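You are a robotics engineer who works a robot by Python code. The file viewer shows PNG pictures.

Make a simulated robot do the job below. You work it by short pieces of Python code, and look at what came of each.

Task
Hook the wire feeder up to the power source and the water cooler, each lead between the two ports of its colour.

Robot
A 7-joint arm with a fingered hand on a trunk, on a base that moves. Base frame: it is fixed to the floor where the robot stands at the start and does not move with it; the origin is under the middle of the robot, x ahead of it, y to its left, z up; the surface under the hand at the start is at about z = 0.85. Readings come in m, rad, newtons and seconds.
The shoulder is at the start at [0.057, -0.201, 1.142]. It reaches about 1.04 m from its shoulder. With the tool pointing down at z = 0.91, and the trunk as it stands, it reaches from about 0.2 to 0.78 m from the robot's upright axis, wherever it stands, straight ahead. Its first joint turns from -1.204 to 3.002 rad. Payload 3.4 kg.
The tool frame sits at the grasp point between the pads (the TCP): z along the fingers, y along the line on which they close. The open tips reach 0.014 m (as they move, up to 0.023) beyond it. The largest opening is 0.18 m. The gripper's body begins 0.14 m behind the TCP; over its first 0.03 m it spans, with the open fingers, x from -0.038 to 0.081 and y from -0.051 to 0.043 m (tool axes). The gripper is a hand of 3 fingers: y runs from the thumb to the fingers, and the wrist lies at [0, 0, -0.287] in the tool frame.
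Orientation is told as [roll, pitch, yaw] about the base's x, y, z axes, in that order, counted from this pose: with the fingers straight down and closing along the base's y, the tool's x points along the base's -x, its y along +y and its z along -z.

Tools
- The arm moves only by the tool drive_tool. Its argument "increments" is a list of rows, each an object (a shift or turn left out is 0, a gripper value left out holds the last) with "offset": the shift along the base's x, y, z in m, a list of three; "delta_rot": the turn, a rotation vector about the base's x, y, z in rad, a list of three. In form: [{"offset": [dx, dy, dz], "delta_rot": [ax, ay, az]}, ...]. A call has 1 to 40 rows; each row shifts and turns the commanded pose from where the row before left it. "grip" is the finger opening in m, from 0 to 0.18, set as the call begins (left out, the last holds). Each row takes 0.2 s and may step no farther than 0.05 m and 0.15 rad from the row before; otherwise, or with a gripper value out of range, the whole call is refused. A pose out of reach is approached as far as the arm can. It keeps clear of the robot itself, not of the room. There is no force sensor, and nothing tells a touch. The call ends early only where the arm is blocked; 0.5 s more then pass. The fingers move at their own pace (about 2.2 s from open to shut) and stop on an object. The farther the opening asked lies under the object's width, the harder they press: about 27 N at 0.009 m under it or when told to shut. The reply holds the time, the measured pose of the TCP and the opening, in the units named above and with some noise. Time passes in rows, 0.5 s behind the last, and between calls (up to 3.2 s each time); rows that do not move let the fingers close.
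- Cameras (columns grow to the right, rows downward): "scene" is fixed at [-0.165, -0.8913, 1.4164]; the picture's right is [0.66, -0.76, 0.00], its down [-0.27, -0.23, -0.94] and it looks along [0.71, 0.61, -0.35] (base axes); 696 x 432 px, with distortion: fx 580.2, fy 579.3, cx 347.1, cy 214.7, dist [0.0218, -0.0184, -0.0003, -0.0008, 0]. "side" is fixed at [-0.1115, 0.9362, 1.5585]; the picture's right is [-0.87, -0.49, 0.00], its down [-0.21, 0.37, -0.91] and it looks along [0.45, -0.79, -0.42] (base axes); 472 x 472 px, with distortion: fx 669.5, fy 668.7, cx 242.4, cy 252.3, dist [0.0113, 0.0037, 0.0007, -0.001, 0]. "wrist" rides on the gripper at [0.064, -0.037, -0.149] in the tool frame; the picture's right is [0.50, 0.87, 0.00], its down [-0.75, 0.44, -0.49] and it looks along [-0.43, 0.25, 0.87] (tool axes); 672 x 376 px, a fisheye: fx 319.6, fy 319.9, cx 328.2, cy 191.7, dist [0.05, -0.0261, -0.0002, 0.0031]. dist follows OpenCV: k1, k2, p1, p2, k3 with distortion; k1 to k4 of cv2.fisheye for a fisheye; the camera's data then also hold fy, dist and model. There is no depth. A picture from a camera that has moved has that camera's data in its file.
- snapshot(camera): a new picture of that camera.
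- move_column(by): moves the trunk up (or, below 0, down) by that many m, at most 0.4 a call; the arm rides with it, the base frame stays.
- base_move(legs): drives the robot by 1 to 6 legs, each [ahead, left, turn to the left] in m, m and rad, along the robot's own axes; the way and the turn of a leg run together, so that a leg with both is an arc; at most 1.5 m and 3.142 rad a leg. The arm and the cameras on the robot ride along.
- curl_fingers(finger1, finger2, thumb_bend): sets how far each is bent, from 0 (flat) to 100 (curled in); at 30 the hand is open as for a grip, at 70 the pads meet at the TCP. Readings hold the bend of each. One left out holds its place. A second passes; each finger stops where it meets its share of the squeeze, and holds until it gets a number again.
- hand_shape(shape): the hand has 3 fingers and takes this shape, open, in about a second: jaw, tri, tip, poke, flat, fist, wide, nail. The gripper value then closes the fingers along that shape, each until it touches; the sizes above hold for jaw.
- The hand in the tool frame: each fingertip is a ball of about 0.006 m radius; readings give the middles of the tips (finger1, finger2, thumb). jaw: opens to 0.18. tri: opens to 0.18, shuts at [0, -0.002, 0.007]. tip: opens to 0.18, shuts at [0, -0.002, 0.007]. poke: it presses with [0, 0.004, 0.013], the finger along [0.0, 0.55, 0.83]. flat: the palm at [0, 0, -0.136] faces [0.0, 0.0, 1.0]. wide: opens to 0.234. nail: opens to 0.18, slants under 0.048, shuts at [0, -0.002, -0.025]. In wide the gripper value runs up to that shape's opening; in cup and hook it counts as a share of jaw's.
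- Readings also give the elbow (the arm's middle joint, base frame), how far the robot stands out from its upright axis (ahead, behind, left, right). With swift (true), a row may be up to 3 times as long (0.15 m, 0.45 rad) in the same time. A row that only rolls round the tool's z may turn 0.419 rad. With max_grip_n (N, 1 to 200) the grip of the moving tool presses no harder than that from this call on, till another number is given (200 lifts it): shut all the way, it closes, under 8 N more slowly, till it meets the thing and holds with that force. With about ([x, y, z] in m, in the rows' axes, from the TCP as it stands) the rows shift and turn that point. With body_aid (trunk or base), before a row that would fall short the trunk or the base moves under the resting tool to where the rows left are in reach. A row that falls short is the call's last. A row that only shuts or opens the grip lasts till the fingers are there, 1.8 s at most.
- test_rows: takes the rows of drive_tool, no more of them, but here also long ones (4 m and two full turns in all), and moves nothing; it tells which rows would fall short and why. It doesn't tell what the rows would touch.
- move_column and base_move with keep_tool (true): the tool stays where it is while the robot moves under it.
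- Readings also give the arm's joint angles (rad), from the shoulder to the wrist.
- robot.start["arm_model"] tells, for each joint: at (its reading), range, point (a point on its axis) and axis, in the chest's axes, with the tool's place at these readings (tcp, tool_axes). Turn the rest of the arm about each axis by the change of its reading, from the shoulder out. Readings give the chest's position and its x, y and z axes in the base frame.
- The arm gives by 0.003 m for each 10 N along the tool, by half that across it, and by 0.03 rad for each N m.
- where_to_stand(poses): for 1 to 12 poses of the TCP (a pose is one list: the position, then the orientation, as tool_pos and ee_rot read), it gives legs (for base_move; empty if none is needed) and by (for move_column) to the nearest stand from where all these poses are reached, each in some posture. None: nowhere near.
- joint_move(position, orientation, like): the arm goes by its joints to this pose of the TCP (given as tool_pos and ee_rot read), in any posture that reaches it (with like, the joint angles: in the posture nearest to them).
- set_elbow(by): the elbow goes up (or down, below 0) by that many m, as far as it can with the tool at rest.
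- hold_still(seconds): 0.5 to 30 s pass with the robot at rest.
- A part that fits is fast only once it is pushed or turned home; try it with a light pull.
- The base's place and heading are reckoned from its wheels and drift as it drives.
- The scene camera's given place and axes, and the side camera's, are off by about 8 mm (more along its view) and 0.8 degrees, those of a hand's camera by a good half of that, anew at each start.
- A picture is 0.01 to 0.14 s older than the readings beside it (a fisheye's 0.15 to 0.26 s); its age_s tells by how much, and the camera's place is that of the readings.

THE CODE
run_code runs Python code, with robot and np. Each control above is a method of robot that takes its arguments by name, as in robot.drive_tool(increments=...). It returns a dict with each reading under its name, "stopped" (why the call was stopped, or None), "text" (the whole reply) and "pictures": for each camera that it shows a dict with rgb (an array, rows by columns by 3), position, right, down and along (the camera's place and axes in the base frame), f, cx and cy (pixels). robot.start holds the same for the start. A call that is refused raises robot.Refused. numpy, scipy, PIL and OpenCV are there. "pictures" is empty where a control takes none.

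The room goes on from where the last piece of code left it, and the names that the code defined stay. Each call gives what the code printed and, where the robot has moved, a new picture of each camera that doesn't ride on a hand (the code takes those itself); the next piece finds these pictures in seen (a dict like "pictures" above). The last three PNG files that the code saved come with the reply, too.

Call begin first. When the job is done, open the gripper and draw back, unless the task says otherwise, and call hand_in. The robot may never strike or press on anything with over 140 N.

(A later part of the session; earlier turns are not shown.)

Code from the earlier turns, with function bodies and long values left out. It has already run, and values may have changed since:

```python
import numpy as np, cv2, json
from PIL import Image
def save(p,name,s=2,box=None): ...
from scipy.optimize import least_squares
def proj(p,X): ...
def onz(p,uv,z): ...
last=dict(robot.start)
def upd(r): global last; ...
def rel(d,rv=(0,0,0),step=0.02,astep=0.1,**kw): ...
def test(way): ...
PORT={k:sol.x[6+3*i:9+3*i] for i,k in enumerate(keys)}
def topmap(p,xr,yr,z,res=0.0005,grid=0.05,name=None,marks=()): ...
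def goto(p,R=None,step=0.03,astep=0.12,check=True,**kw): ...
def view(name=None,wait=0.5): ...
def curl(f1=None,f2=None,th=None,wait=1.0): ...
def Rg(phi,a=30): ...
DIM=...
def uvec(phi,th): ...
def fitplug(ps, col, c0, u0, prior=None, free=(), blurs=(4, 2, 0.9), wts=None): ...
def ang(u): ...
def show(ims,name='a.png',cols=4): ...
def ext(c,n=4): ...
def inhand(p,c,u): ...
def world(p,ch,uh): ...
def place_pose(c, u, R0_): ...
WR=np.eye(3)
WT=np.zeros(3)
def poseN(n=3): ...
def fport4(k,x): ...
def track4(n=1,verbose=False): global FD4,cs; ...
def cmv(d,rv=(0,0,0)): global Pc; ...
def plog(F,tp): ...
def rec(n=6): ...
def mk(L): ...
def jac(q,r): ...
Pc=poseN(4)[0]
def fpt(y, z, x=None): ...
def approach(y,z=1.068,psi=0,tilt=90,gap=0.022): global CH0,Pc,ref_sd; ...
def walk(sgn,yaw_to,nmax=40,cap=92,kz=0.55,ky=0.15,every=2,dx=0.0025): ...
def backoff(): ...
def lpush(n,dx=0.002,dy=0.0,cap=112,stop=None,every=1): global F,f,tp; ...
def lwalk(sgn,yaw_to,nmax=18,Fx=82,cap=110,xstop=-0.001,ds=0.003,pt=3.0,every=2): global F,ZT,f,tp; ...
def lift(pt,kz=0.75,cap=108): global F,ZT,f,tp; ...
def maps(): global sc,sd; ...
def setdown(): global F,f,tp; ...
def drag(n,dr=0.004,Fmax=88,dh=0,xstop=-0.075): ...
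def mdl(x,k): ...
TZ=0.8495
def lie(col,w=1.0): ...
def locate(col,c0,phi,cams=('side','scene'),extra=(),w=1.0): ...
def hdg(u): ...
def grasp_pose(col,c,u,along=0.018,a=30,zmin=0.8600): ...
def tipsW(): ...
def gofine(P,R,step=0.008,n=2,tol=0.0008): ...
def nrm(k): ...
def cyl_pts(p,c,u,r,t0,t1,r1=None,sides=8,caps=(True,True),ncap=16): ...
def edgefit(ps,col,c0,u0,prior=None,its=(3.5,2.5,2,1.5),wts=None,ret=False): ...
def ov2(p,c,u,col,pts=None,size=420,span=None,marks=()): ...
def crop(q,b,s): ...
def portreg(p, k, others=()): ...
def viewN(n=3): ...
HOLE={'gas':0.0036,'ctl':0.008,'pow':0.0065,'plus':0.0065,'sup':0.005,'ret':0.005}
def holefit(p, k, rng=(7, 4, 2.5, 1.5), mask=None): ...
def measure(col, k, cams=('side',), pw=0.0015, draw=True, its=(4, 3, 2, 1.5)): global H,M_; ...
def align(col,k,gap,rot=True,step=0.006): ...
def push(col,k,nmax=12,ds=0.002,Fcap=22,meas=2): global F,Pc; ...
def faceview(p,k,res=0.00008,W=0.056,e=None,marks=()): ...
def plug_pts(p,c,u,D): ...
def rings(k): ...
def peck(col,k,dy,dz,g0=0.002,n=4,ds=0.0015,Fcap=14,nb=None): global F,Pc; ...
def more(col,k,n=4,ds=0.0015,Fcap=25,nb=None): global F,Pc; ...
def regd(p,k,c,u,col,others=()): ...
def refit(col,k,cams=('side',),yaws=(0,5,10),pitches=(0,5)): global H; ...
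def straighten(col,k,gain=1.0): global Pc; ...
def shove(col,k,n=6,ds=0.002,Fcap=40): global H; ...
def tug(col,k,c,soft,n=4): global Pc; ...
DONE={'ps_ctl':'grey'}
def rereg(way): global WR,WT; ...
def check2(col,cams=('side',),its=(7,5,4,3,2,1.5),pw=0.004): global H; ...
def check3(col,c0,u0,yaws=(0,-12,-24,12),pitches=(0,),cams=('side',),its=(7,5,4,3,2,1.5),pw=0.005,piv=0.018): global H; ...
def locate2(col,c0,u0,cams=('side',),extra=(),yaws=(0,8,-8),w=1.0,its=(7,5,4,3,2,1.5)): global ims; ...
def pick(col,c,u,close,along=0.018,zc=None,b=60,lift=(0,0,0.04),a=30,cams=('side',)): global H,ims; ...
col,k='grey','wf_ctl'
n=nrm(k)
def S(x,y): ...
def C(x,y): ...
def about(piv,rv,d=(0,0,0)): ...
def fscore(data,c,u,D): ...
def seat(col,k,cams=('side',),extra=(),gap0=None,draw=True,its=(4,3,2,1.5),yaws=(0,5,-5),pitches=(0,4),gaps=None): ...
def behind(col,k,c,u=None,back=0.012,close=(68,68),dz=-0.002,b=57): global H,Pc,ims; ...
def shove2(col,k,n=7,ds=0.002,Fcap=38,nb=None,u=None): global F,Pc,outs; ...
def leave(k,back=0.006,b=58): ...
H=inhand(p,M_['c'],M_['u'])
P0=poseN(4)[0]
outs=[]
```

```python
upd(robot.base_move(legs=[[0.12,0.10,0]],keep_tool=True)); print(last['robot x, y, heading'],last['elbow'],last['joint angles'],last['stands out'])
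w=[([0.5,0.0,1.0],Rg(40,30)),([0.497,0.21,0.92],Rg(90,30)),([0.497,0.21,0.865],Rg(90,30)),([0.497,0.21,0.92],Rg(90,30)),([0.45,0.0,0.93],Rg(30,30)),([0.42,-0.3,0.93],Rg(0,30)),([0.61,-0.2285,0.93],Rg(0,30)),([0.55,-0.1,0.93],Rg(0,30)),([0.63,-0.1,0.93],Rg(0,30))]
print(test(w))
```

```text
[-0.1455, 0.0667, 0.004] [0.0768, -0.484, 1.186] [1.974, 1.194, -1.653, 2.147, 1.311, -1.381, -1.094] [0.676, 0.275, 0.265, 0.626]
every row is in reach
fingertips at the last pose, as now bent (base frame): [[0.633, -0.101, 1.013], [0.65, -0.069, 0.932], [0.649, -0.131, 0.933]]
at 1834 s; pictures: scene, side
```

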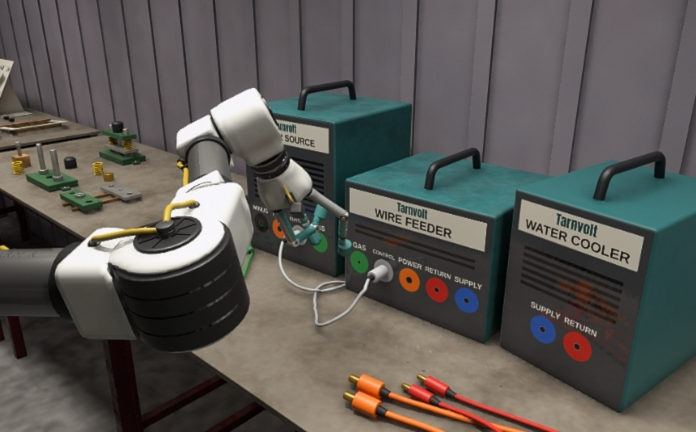

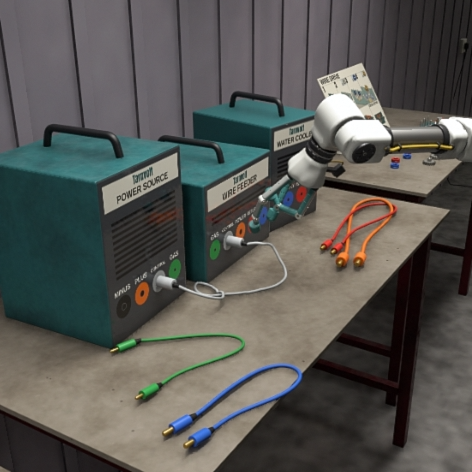

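```python
rereg([([0.52,-0.33,1.0],Rg(0,40)),([0.52,-0.2,1.0],Rg(0,40)),([0.53,-0.03,1.0],Rg(0,40))])
goto([0.49,0.08,0.97],Rg(45,30),step=0.025)
c0=np.array([0.497,0.19,TZ+0.008]); u0=uvec(np.radians(90),0); P_,R_=grasp_pose('green',c0,u0)
goto(P_+[0,0,0.05],R_,step=0.02)
p=view(); save(p,'b.png',1.5); Image.fromarray(topmap(p,(0.40,0.68),(0.05,0.32),TZ+0.008,res=0.0004)).save('a.png')
```

```text
rereg 7 ['ps_gas', 'ps_plus', 'wf_ctl', 'wf_gas', 'wf_pow', 'wf_ret'] [-0.1  1.5  0.  -2.5] rms 0.53
at 1846 s; pictures: scene, side, b.png, a.png
```

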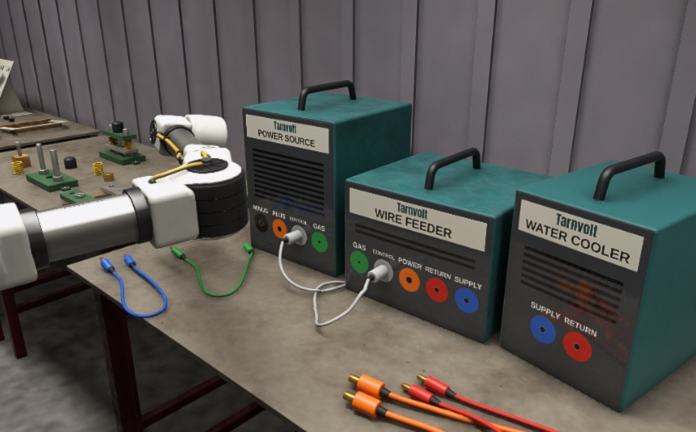

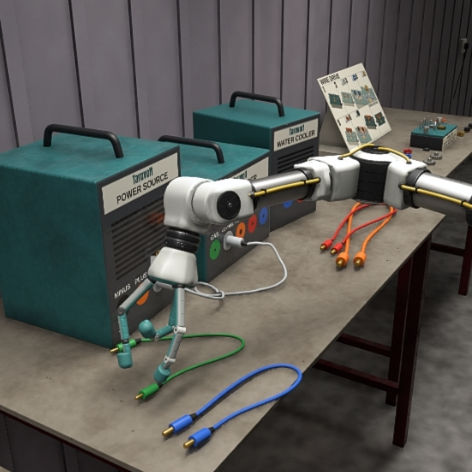

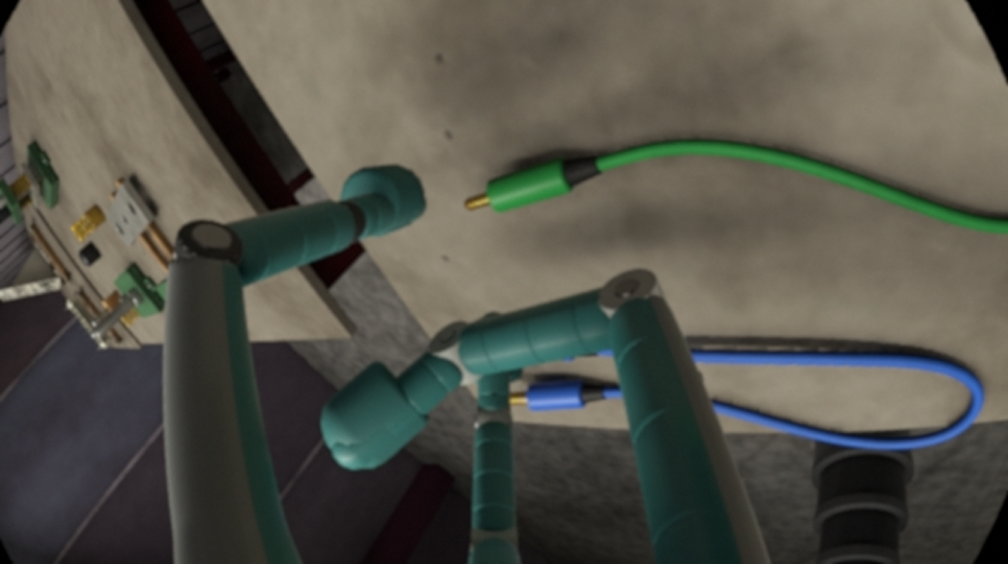

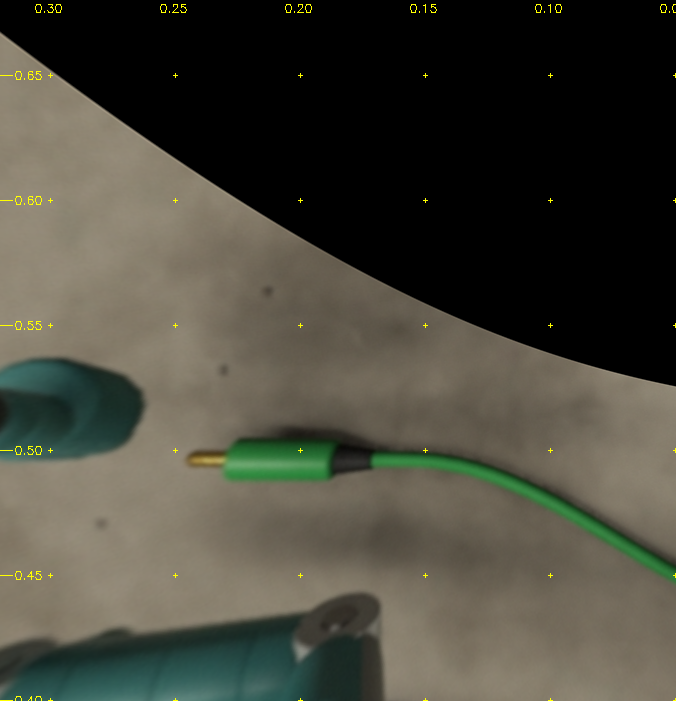

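```python
print(DIM,HOLE)
c,u=locate2('green',c0,u0,cams=('side','scene'))
```

```text
{'green': {'r': 0.008, 'L': 0.0378, 'pr': 0.0027, 'pL': 0.0155}, 'red': {'r': 0.009, 'L': 0.037, 'pr': 0.0039, 'pL': 0.018}, 'blue': {'r': 0.009, 'L': 0.037, 'pr': 0.0039, 'pL': 0.018}, 'grey': {'r': 0.0117, 'L': 0.0365, 'pr': 0.0072, 'pL': 0.0115}, 'orange': {'r': 0.013, 'L': 0.037, 'pr': 0.0052, 'pL': 0.02}} {'gas': 0.0036, 'ctl': 0.008, 'pow': 0.0065, 'plus': 0.0065, 'sup': 0.005, 'ret': 0.005}
0 124 [0.4969 0.1884 0.8592] [86.2  8.2]
8 124 [0.4969 0.1884 0.8593] [86.2  8.1]
-8 123 [0.4968 0.1881 0.8592] [86.2  8.3]
at 1847 s; pictures: scene, side, a.png, b.png
```

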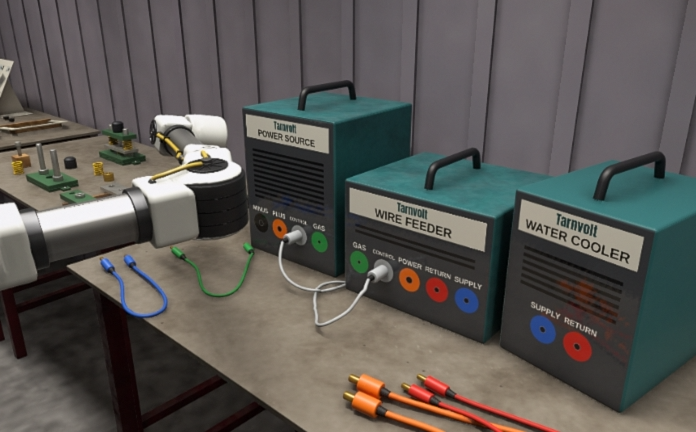

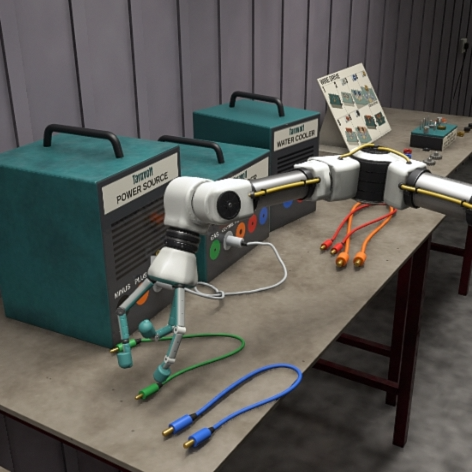

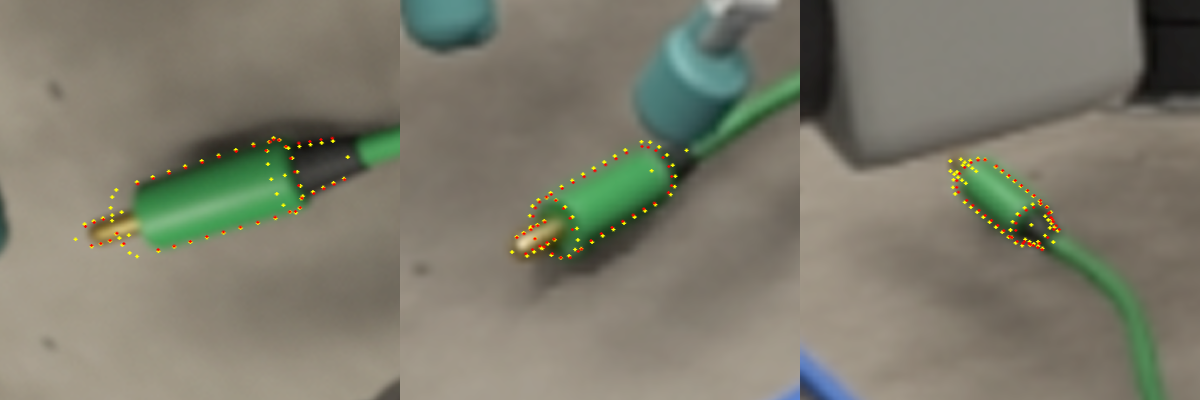

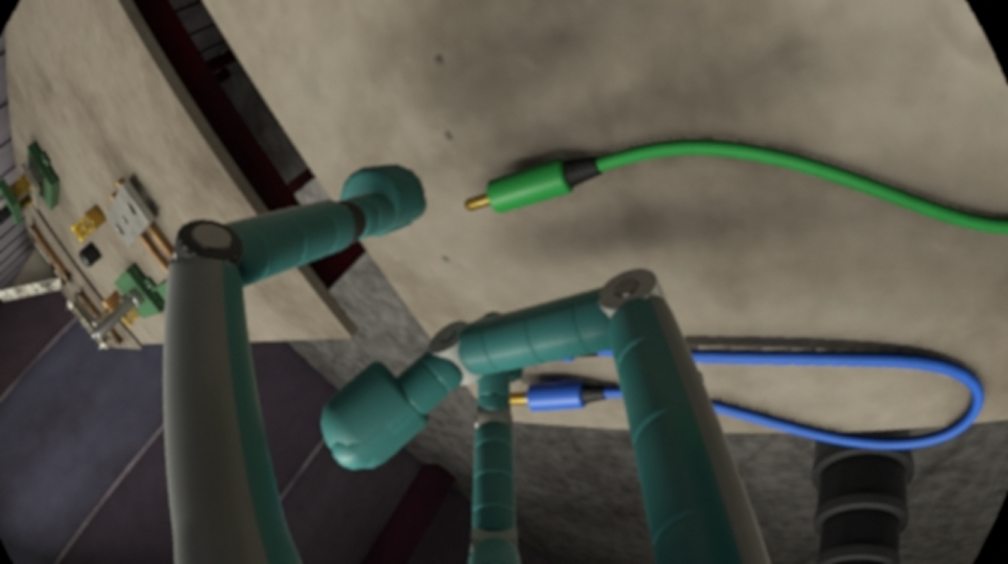

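```python
c,u=locate2('green',c0,u0,cams=(),w=3,yaws=(0,))
p,c,u=pick('green',c,u,(72,72),along=0.016,lift=(0,-0.005,0.045))
```

```text
0 38 [0.4951 0.1938 0.8574] [ 93.9 -13.7]
tips [[0.4662, 0.2143, 0.8633], [0.5164, 0.2171, 0.8639]]
closed [[-8.0, 15.0, 8.0], [1.0, -6.0, 7.0]] [100.0, 66.0, 71.0]
0 0 41 [0.4952 0.1875 0.904 ] [93.8 -3.1]
12 0 28 [0.504  0.1834 0.903 ] [101.6  -8.2]
-12 0 37 [0.4929 0.1857 0.9026] [78.5 -2.6]
-24 0 40 [0.4892 0.1876 0.9004] [72.6  0.9]
score 41 c [0.4952 0.1875 0.904 ] ang [93.8 -3.1] hand [ 7.1  5.  -0.1] [-0.723 -0.423  0.546] tips [[-7.0, 18.0, 7.0], [1.0, -4.0, 6.0]] [100.0, 66.0, 71.0]
at 1860 s; pictures: scene, side, a.png, b.png
```

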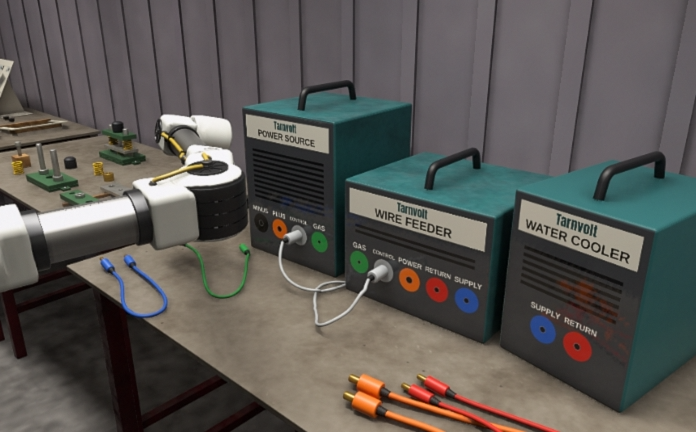

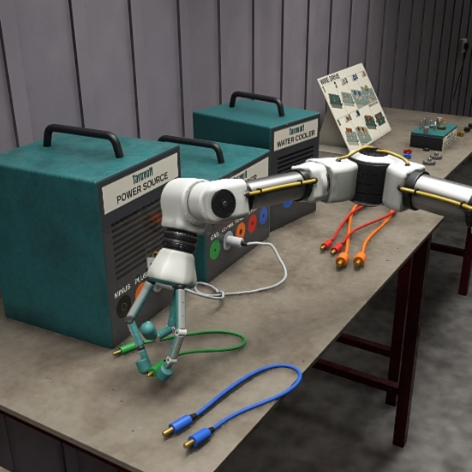

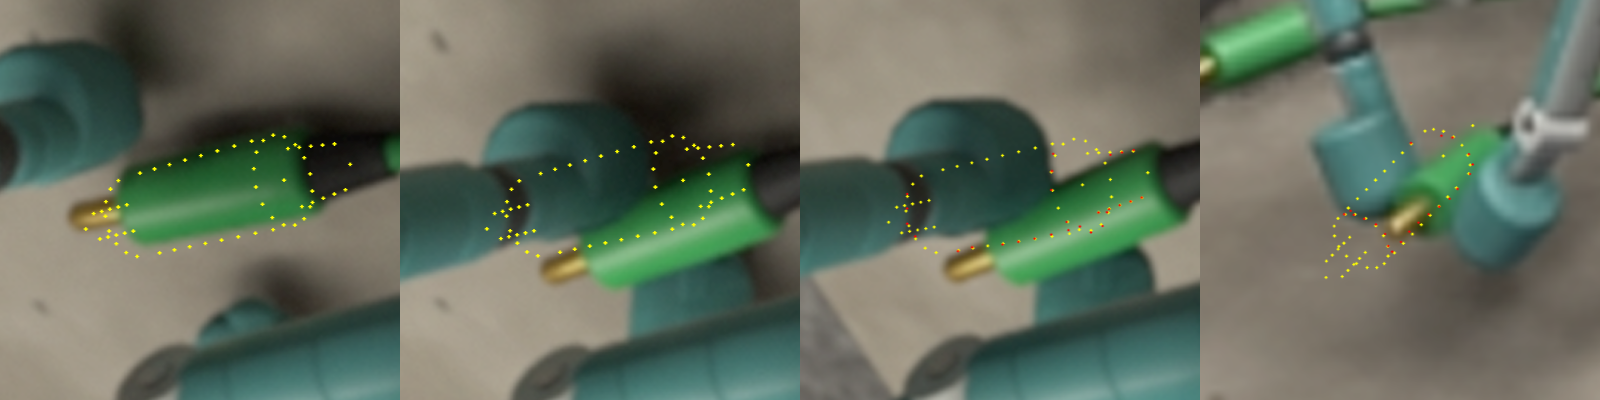

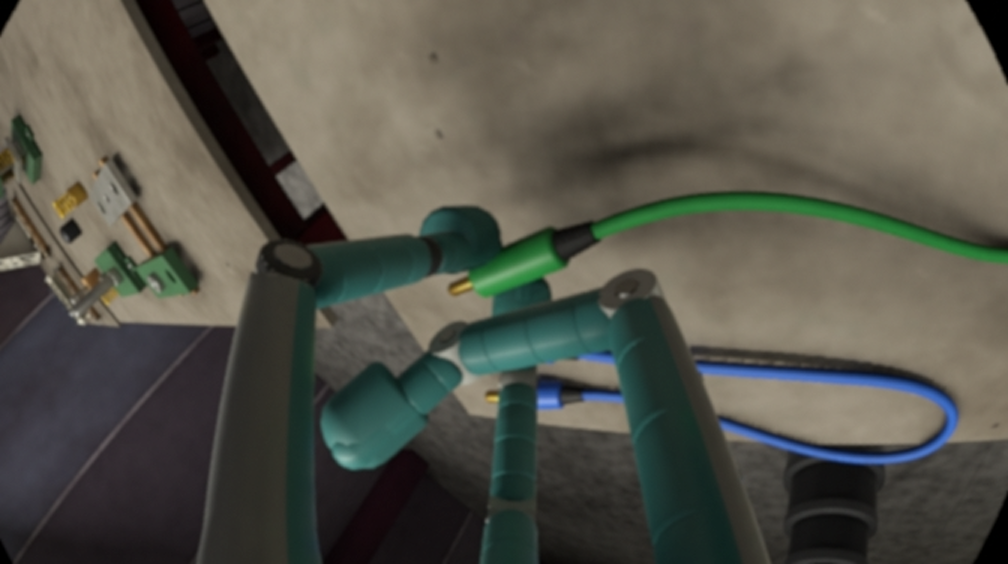

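```python
p=viewN(2); sd=ext('side',3)
a=onz(p,np.array([555,248])/1.5,0.903); b=onz(p,np.array([478,281])/1.5,0.903); print(a,b,hdg(b-a),tipsW())
ims=[]; u0=(b-a)/np.linalg.norm(b-a); p,c,u=check3('green',a,u0,yaws=(0,5,-5),pitches=(0,8,-8)); show(ims,'a.png',2)
```

```text
[0.4921 0.1729 0.903 ] [0.4818 0.2131 0.903 ] 104.38150126995981 [[0.495  0.1984 0.9913]
 [0.4767 0.1949 0.9005]
 [0.4987 0.1995 0.9032]]
0 0 61 [0.4901 0.175  0.8992] [101.6   3.2]
0 8 70 [0.4897 0.1734 0.8972] [97.5 12.5]
0 -8 20 [0.3801 0.1725 0.9016] [-117.9  -21.3]
5 0 61 [0.4901 0.175  0.8992] [101.6   3.1]
5 8 72 [0.4898 0.1732 0.8973] [97.6 12.2]
5 -8 61 [0.4916 0.1739 0.902 ] [103.3  -0.5]
-5 0 33 [0.481  0.1694 0.8773] [64.2 22.5]
-5 8 56 [0.4888 0.1718 0.8947] [98.2 25.1]
-5 -8 61 [0.4901 0.175  0.8992] [101.6   3.2]
score 72 c [0.4898 0.1732 0.8973] ang [97.6 12.2] hand [17.1 18.2 -1.3] [-0.853 -0.423  0.305] tips [[-7.0, 18.0, 7.0], [1.0, -4.0, 6.0]] [100.0, 66.0, 71.0]
at 1861 s; pictures: scene, side, a.png
```

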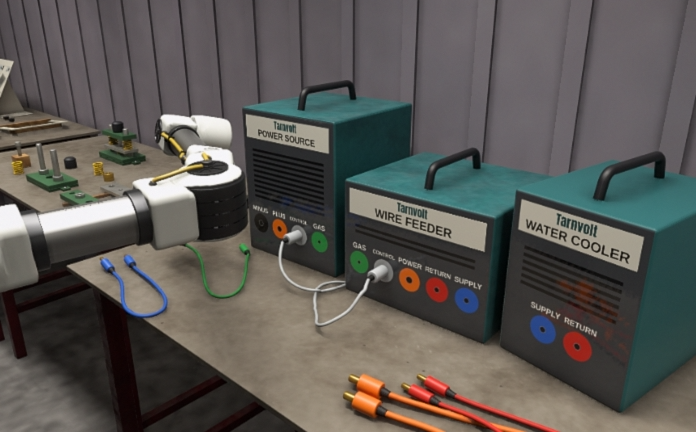

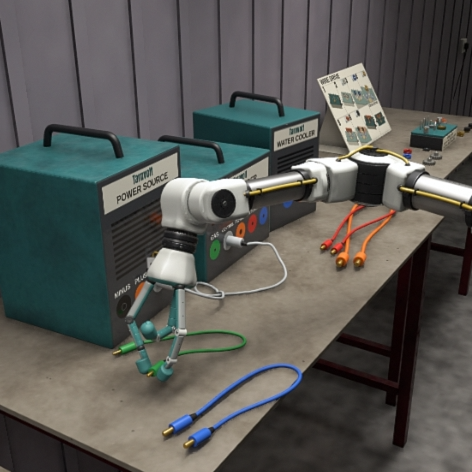

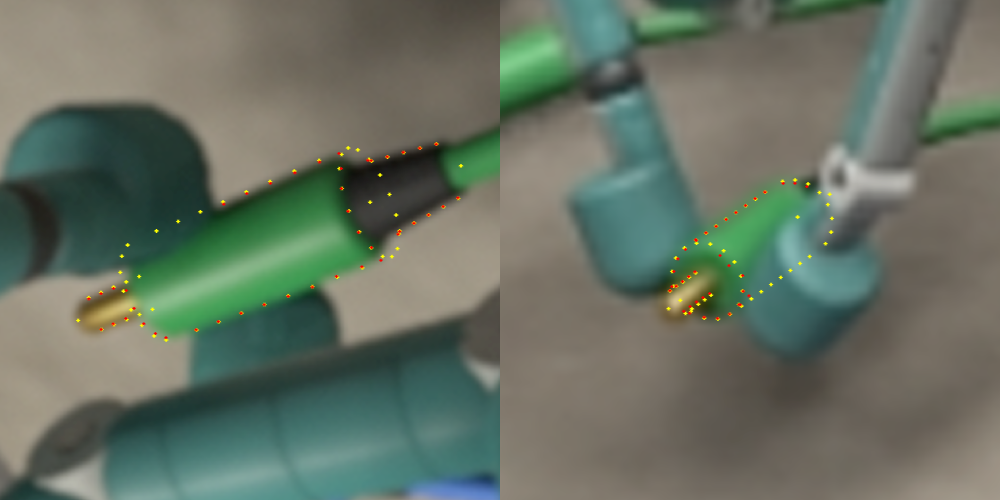

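```python
def look(name='a.png'):
    sc=ext('scene',2); sd=ext('side',2)
    show([cv2.resize(crop(sc,(90,170,440,400),1),(840,552),interpolation=cv2.INTER_CUBIC),cv2.resize(crop(sd,(80,210,360,440),1),(672,552),interpolation=cv2.INTER_CUBIC)],name,2); return sc,sd
goto([0.47,0.10,0.915],Rg(65,30),step=0.012,astep=0.08)
goto([0.46,0.02,0.915],Rg(35,30),step=0.012,astep=0.08)
p=view(); save(p,'b.png',1.5); sc,sd=look()
```

```text
at 1867 s; pictures: scene, side, b.png, a.png
```

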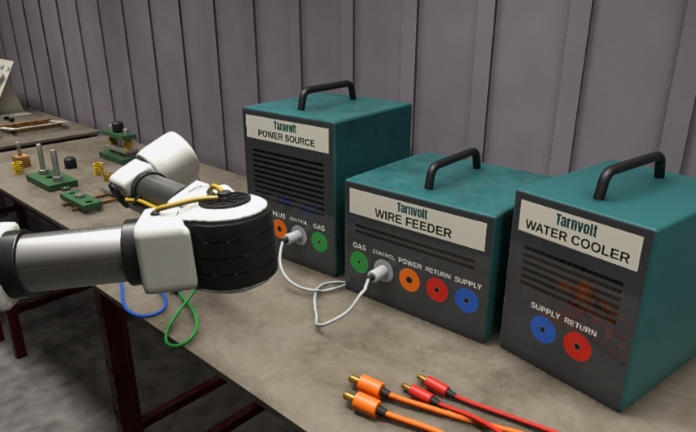

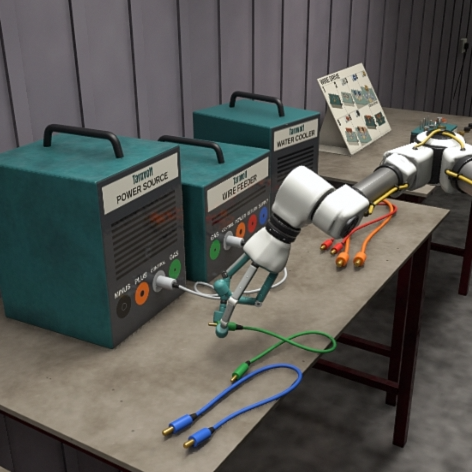

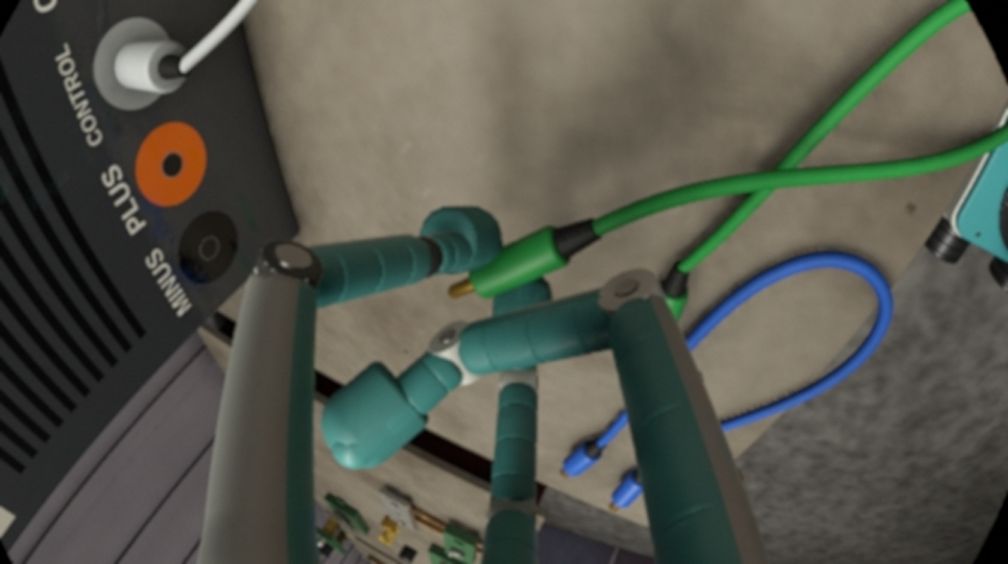

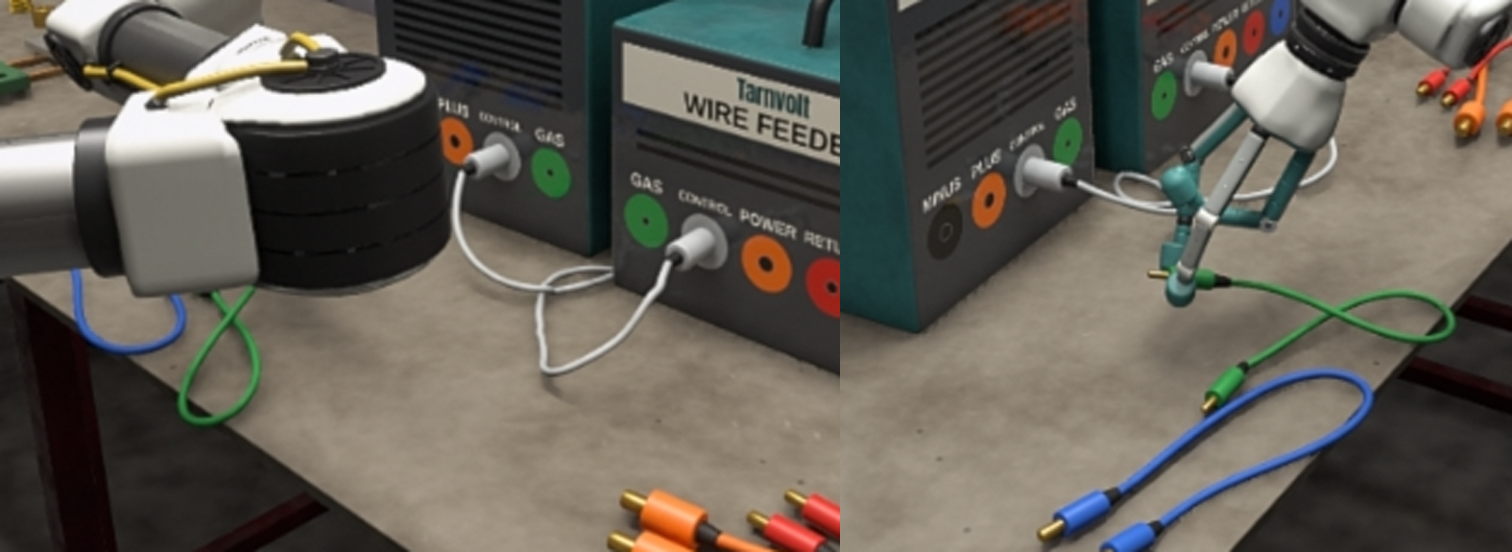

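```python
R_=Rg(35,30); P_=np.array([0.545,0.04,0.90]); goto(P_,R_,step=0.012)
dz=0.8605-tipsW()[1:,2].min(); rel([0,0,dz],step=0.008)
p1=view(); curl(None,59,59); rel([0,0,0.03],step=0.008)
p=view(); save(p,'b.png',1.5); sc,sd=look()
```

```text
at 1875 s; pictures: scene, side, b.png, a.png
```

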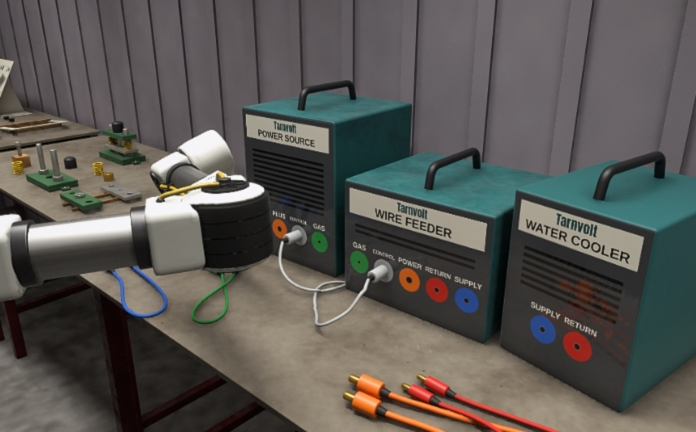

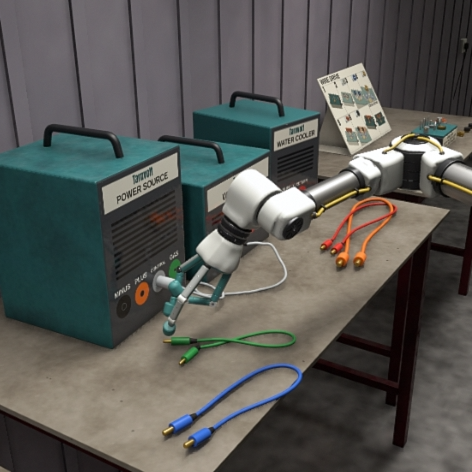

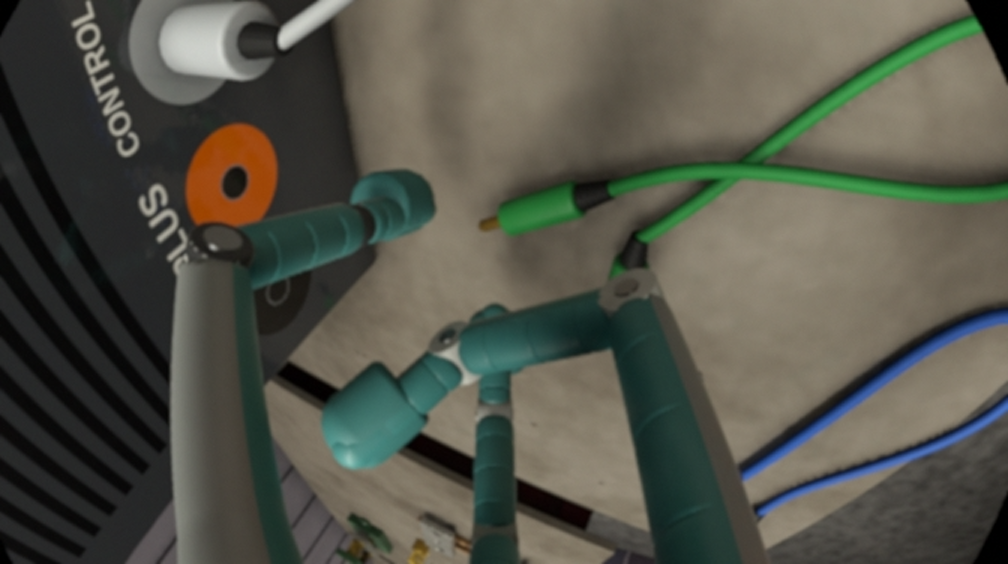

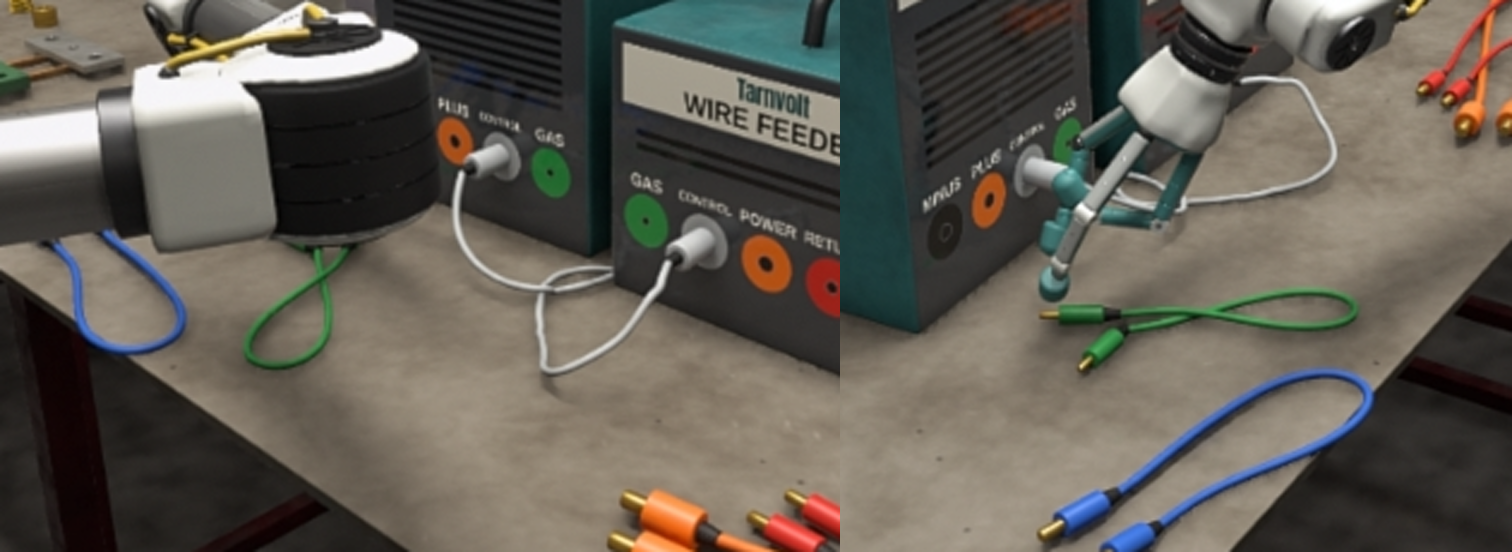

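```python
def dimfit(ps,col,c,u,keys=('r','L','pr','r0','r1'),prior=None,n=3):
    D=DIM[col]; D.setdefault('r0',0.0053); D.setdefault('r1',0.0037)
    for it in range(n):
        c,u,data=edgefit(ps,col,c,u,prior=prior,its=(3,2,1.5),ret=True)
        def res(x):
            D2=dict(D); D2.update(zip(keys,x[5:])); c,u=x[:3],uvec(*x[3:5]); out=[]
            for p,m,nn,ok,w,nb in data:
                P,_,_=plug_pts(p,c,u,D2)
                out.append((((proj(p,P)-m)*nn).sum(1)*w/0.5)[ok] if len(P)==len(m) else np.zeros(ok.sum()))
            if prior: out.append(prior(c,u))
            return np.concatenate(out)
        x=least_squares(res,np.r_[c,np.arctan2(u[1],u[0]),np.arcsin(u[2]),[D[k] for k in keys]],x_scale=[0.001]*3+[0.03]*2+[0.001]*len(keys),loss='cauchy',f_scale=1.2).x
        c,u=x[:3],uvec(*x[3:5]); D.update(zip(keys,map(float,x[5:].round(5))))
    c,u,data=edgefit(ps,col,c,u,prior=prior,its=(2,1.5),ret=True); print(col,D,c.round(4),ang(u),fscore(data,c,u,D))
    show([ov2(d[0],c,u,col,d[1][d[3]],size=500,span=110 if d[0]['model']=='fisheye' else 50) for d in data],'a.png',3)
    return c,u
a=onz(p,np.array([577,199])/1.5,TZ+0.008); b=onz(p,np.array([503,219])/1.5,TZ+0.008); print(a,b,hdg(b-a)); u0=(b-a)/np.linalg.norm(b-a)
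vs=[viewN(3)]
P_,R_=grasp_pose('green',a,u0)
goto(P_+[-0.01,0,0.04],Rg(hdg(u0)+35,30),step=0.012); vs.append(viewN(3))
goto(P_+[-0.015,0,0.035],Rg(hdg(u0)-25,40),step=0.012); vs.append(viewN(3))
c,u,_=fitplug(vs,'green',a,u0,prior=lie('green',0.3)); print(c,ang(u))
D0=dict(DIM['green']); c,u=dimfit(vs,'green',c,u)
```

```text
[0.529  0.0348 0.8575] [0.5607 0.0568 0.8575] 34.71935592582607
[0.5269 0.0332 0.8575] [34.6  2.4]
green {'r': 0.0076, 'L': 0.03654, 'pr': 0.00249, 'pL': 0.0155, 'r0': 0.00571, 'r1': 0.00328} [0.5273 0.0336 0.8574] [34.4  3.3] 136
at 1881 s; pictures: scene, side, a.png
```

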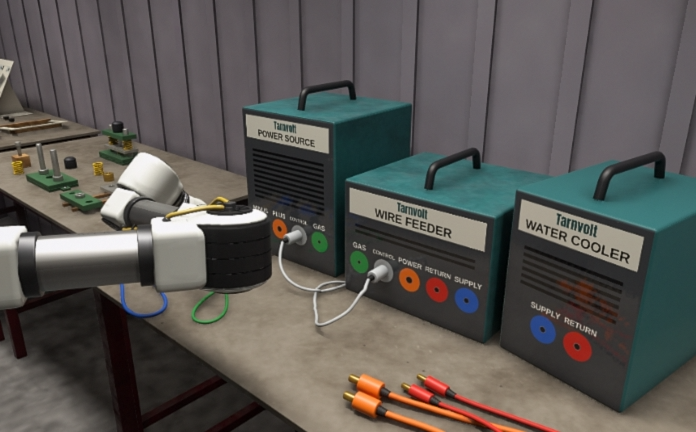

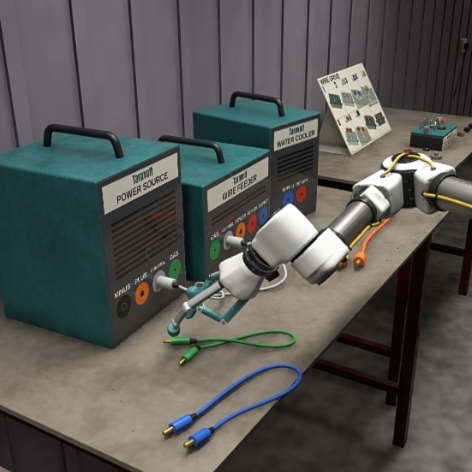

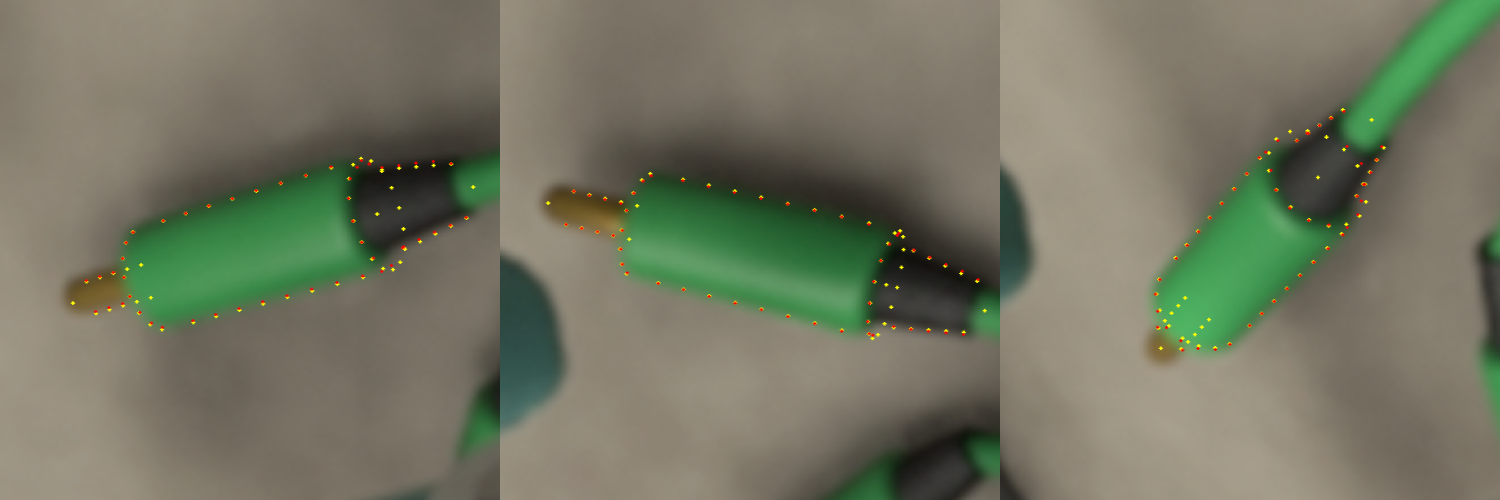

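```python
def pick(col,c,u,close,along=0.012,zc=None,b=61,lift=(0,0,0.04),a=30,cams=('side',),pre=None):
    global H,ims
    c=c.copy(); u=np.array([u[0],u[1],0]); u/=np.linalg.norm(u); c[2]=TZ+DIM[col]['r'] if zc is None else zc
    P_,R_=grasp_pose(col,c,u,along,a)
    goto(P_+[0,0,0.025],R_,step=0.012); curl(None,b,b,wait=0.5)
    T=P_+np.array(last['fingertips'])@R_.T; P_[2]+=max(0,0.8598-T[1:,2].min())
    goto(P_+[0,0,0.008],R_,step=0.006)
    # refine on a near view
    p0=viewN(2); c1,u1,_=fitplug([p0],col,c,u,prior=lambda cc,uu:np.r_[(cc[2]-c[2])/0.0003,(uu[2]-0.02)/0.01,(cc-c)[:2]/0.004]); d=(c1+along*u1)-(c+along*u); d[2]=0; print('near fit',(d*1e3).round(1),ang(u1))
    if np.linalg.norm(d)<0.006: P_=P_+d; c=c+d
    gofine(P_,R_,step=0.004)
    p0=view(); print('tips',tipsW()[1:].round(4).tolist())
    if pre: curl(None,*pre,wait=0.5)
    curl(None,*close); p1=view(); print('closed',(np.array(last['fingertips'][1:])*1e3).round().tolist(),last['bend'])
    rel(lift,step=0.008)
    H=inhand(p1,c-0.004*u,u); ims=[ov2(p0,c,u,col,size=400,span=130),ov2(p1,c,u,col,size=400,span=130)]
    p,c,u=held(col,cams); ims=[cv2.resize(i,(400,400)) for i in ims]; show(ims,'a.png',4); save(p,'b.png',1.5)
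    return p,c,u
def held(col,cams=('side',)):
    p=view(); c0,u0=world(p,*H); tc=p['tp']+p['tR']@p['tips'][1:].mean(0)
    def pr(c,u):
        d=tc-c; d=d-(d@u)*u; return np.r_[d/0.002,(u-u0)/0.2]
    c1,u1,_=fitplug([p],col,c0,u0,prior=pr); print('mask fit',c1.round(4),ang(u1))
    return check3(col,c1,u1,yaws=(0,),pitches=(0,6,-6),cams=cams,its=(4,3,2,1.5),pw=0.003)
p,c,u=pick('green',c,u,(73,72),along=0.011,pre=(66,66)); print('along',(tipsW()[1:].mean(0)-c)@u)
```

```text
near fit [0.6 0.8 0. ] [33.6  3.5]
tips [[0.5283, 0.0614, 0.8631], [0.5552, 0.025, 0.8617]]
closed [[-7.0, 15.0, 8.0], [-0.0, -5.0, 7.0]] [100.0, 67.0, 71.0]
mask fit [0.5183 0.0319 0.8924] [48.1  3.5]
0 0 76 [0.5192 0.0334 0.8905] [48.   4.1]
0 6 76 [0.5191 0.0332 0.8907] [47.8  4.4]
0 -6 75 [0.5192 0.0335 0.8905] [48.   3.9]
score 76 c [0.5192 0.0334 0.8905] ang [48.   4.1] hand [ 9.5 10.8  4.9] [-0.876 -0.242  0.417] tips [[-6.0, 17.0, 8.0], [0.0, -3.0, 7.0]] [100.0, 67.0, 71.0]
along 0.01281455064238041
at 1895 s; pictures: scene, side, a.png, b.png
```

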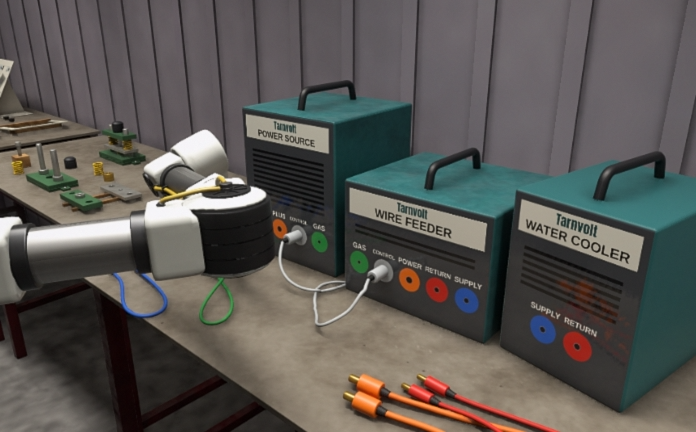

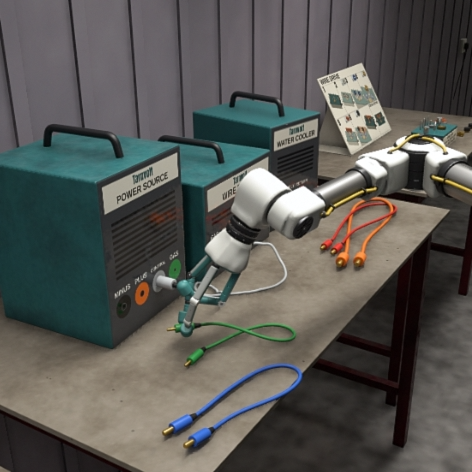

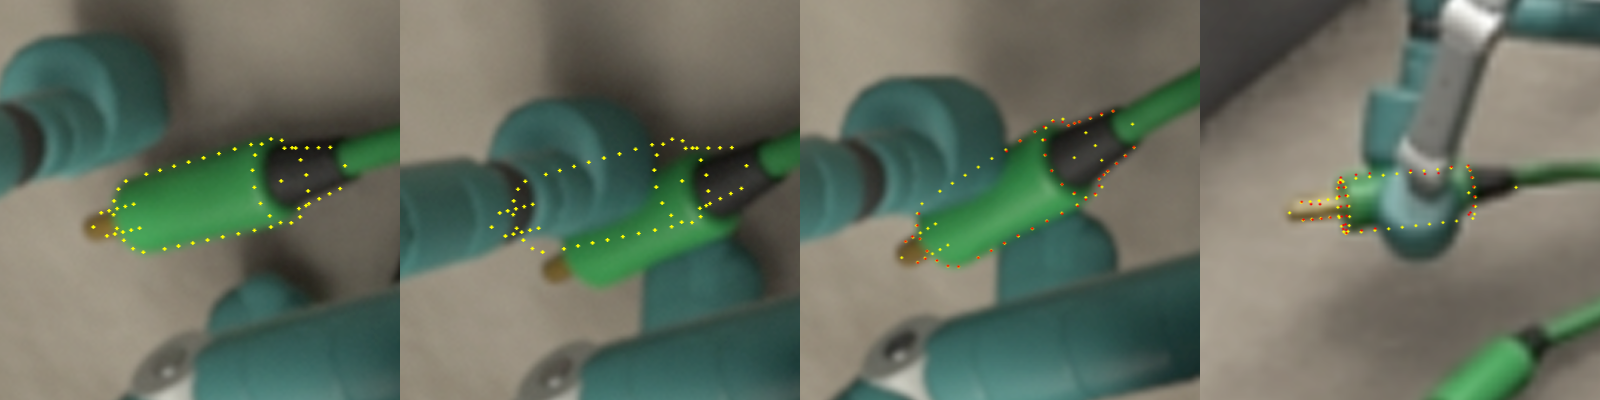

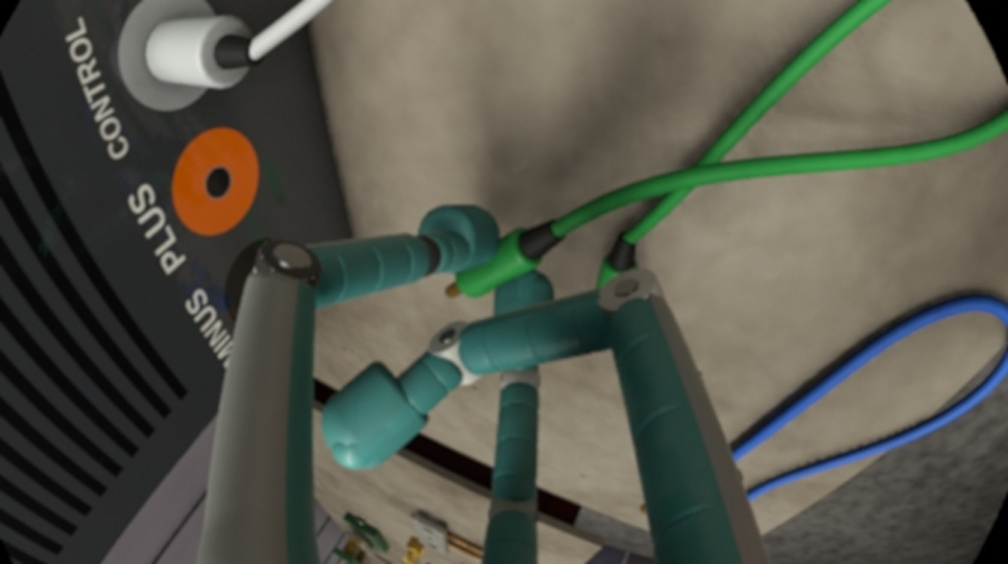

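```python
col,k='green','ps_gas'; D=DIM[col]; n=nrm(k)
goto([0.49,-0.02,0.915],Rg(15,30),step=0.012,astep=0.08)
goto([0.49,-0.10,0.93],Rg(-12,30),step=0.012,astep=0.08)
ims=[]; p,c,u=held(col)
P_,R_=place_pose(PORT[k]-n*(D['L']+D['pL']+0.035),n,Rg(-12,30)); print(P_,np.degrees(np.arccos(-R_[2,2])))
goto(P_,R_,step=0.01,astep=0.08)
ims=[]; measure(col,k); show([cv2.resize(i,(500,500)) for i in ims],'c.png',4); save(M_['p'],'b.png',1.5); sc,sd=look()
```

```text
mask fit [ 0.4787 -0.0961  0.9205] [1.9 6.7]
0 0 75 [ 0.4813 -0.0952  0.9179] [1.9 6.8]
0 6 75 [ 0.4812 -0.0952  0.9179] [1.9 6.8]
0 -6 75 [ 0.4813 -0.0952  0.9179] [1.9 6.7]
score 75 c [ 0.4813 -0.0952  0.9179] ang [1.9 6.8] hand [10.2 10.5  4.5] [-0.894 -0.236  0.38 ] tips [[-6.0, 17.0, 6.0], [0.0, -3.0, 7.0]] [100.0, 67.0, 71.0]
[ 0.5766 -0.1084  0.9338] 23.529098692260884
gap 34.9 dy 0.9 dz 2.4 yaw 0.3 pitch 3.3 | hand [10.4 10.7  5.6] off [-0.5  0.4 -0.5] [([1.0, -0.3], 37), ([-0.1, 0.1], 3)]
at 1904 s; pictures: scene, side, c.png, b.png, a.png
```

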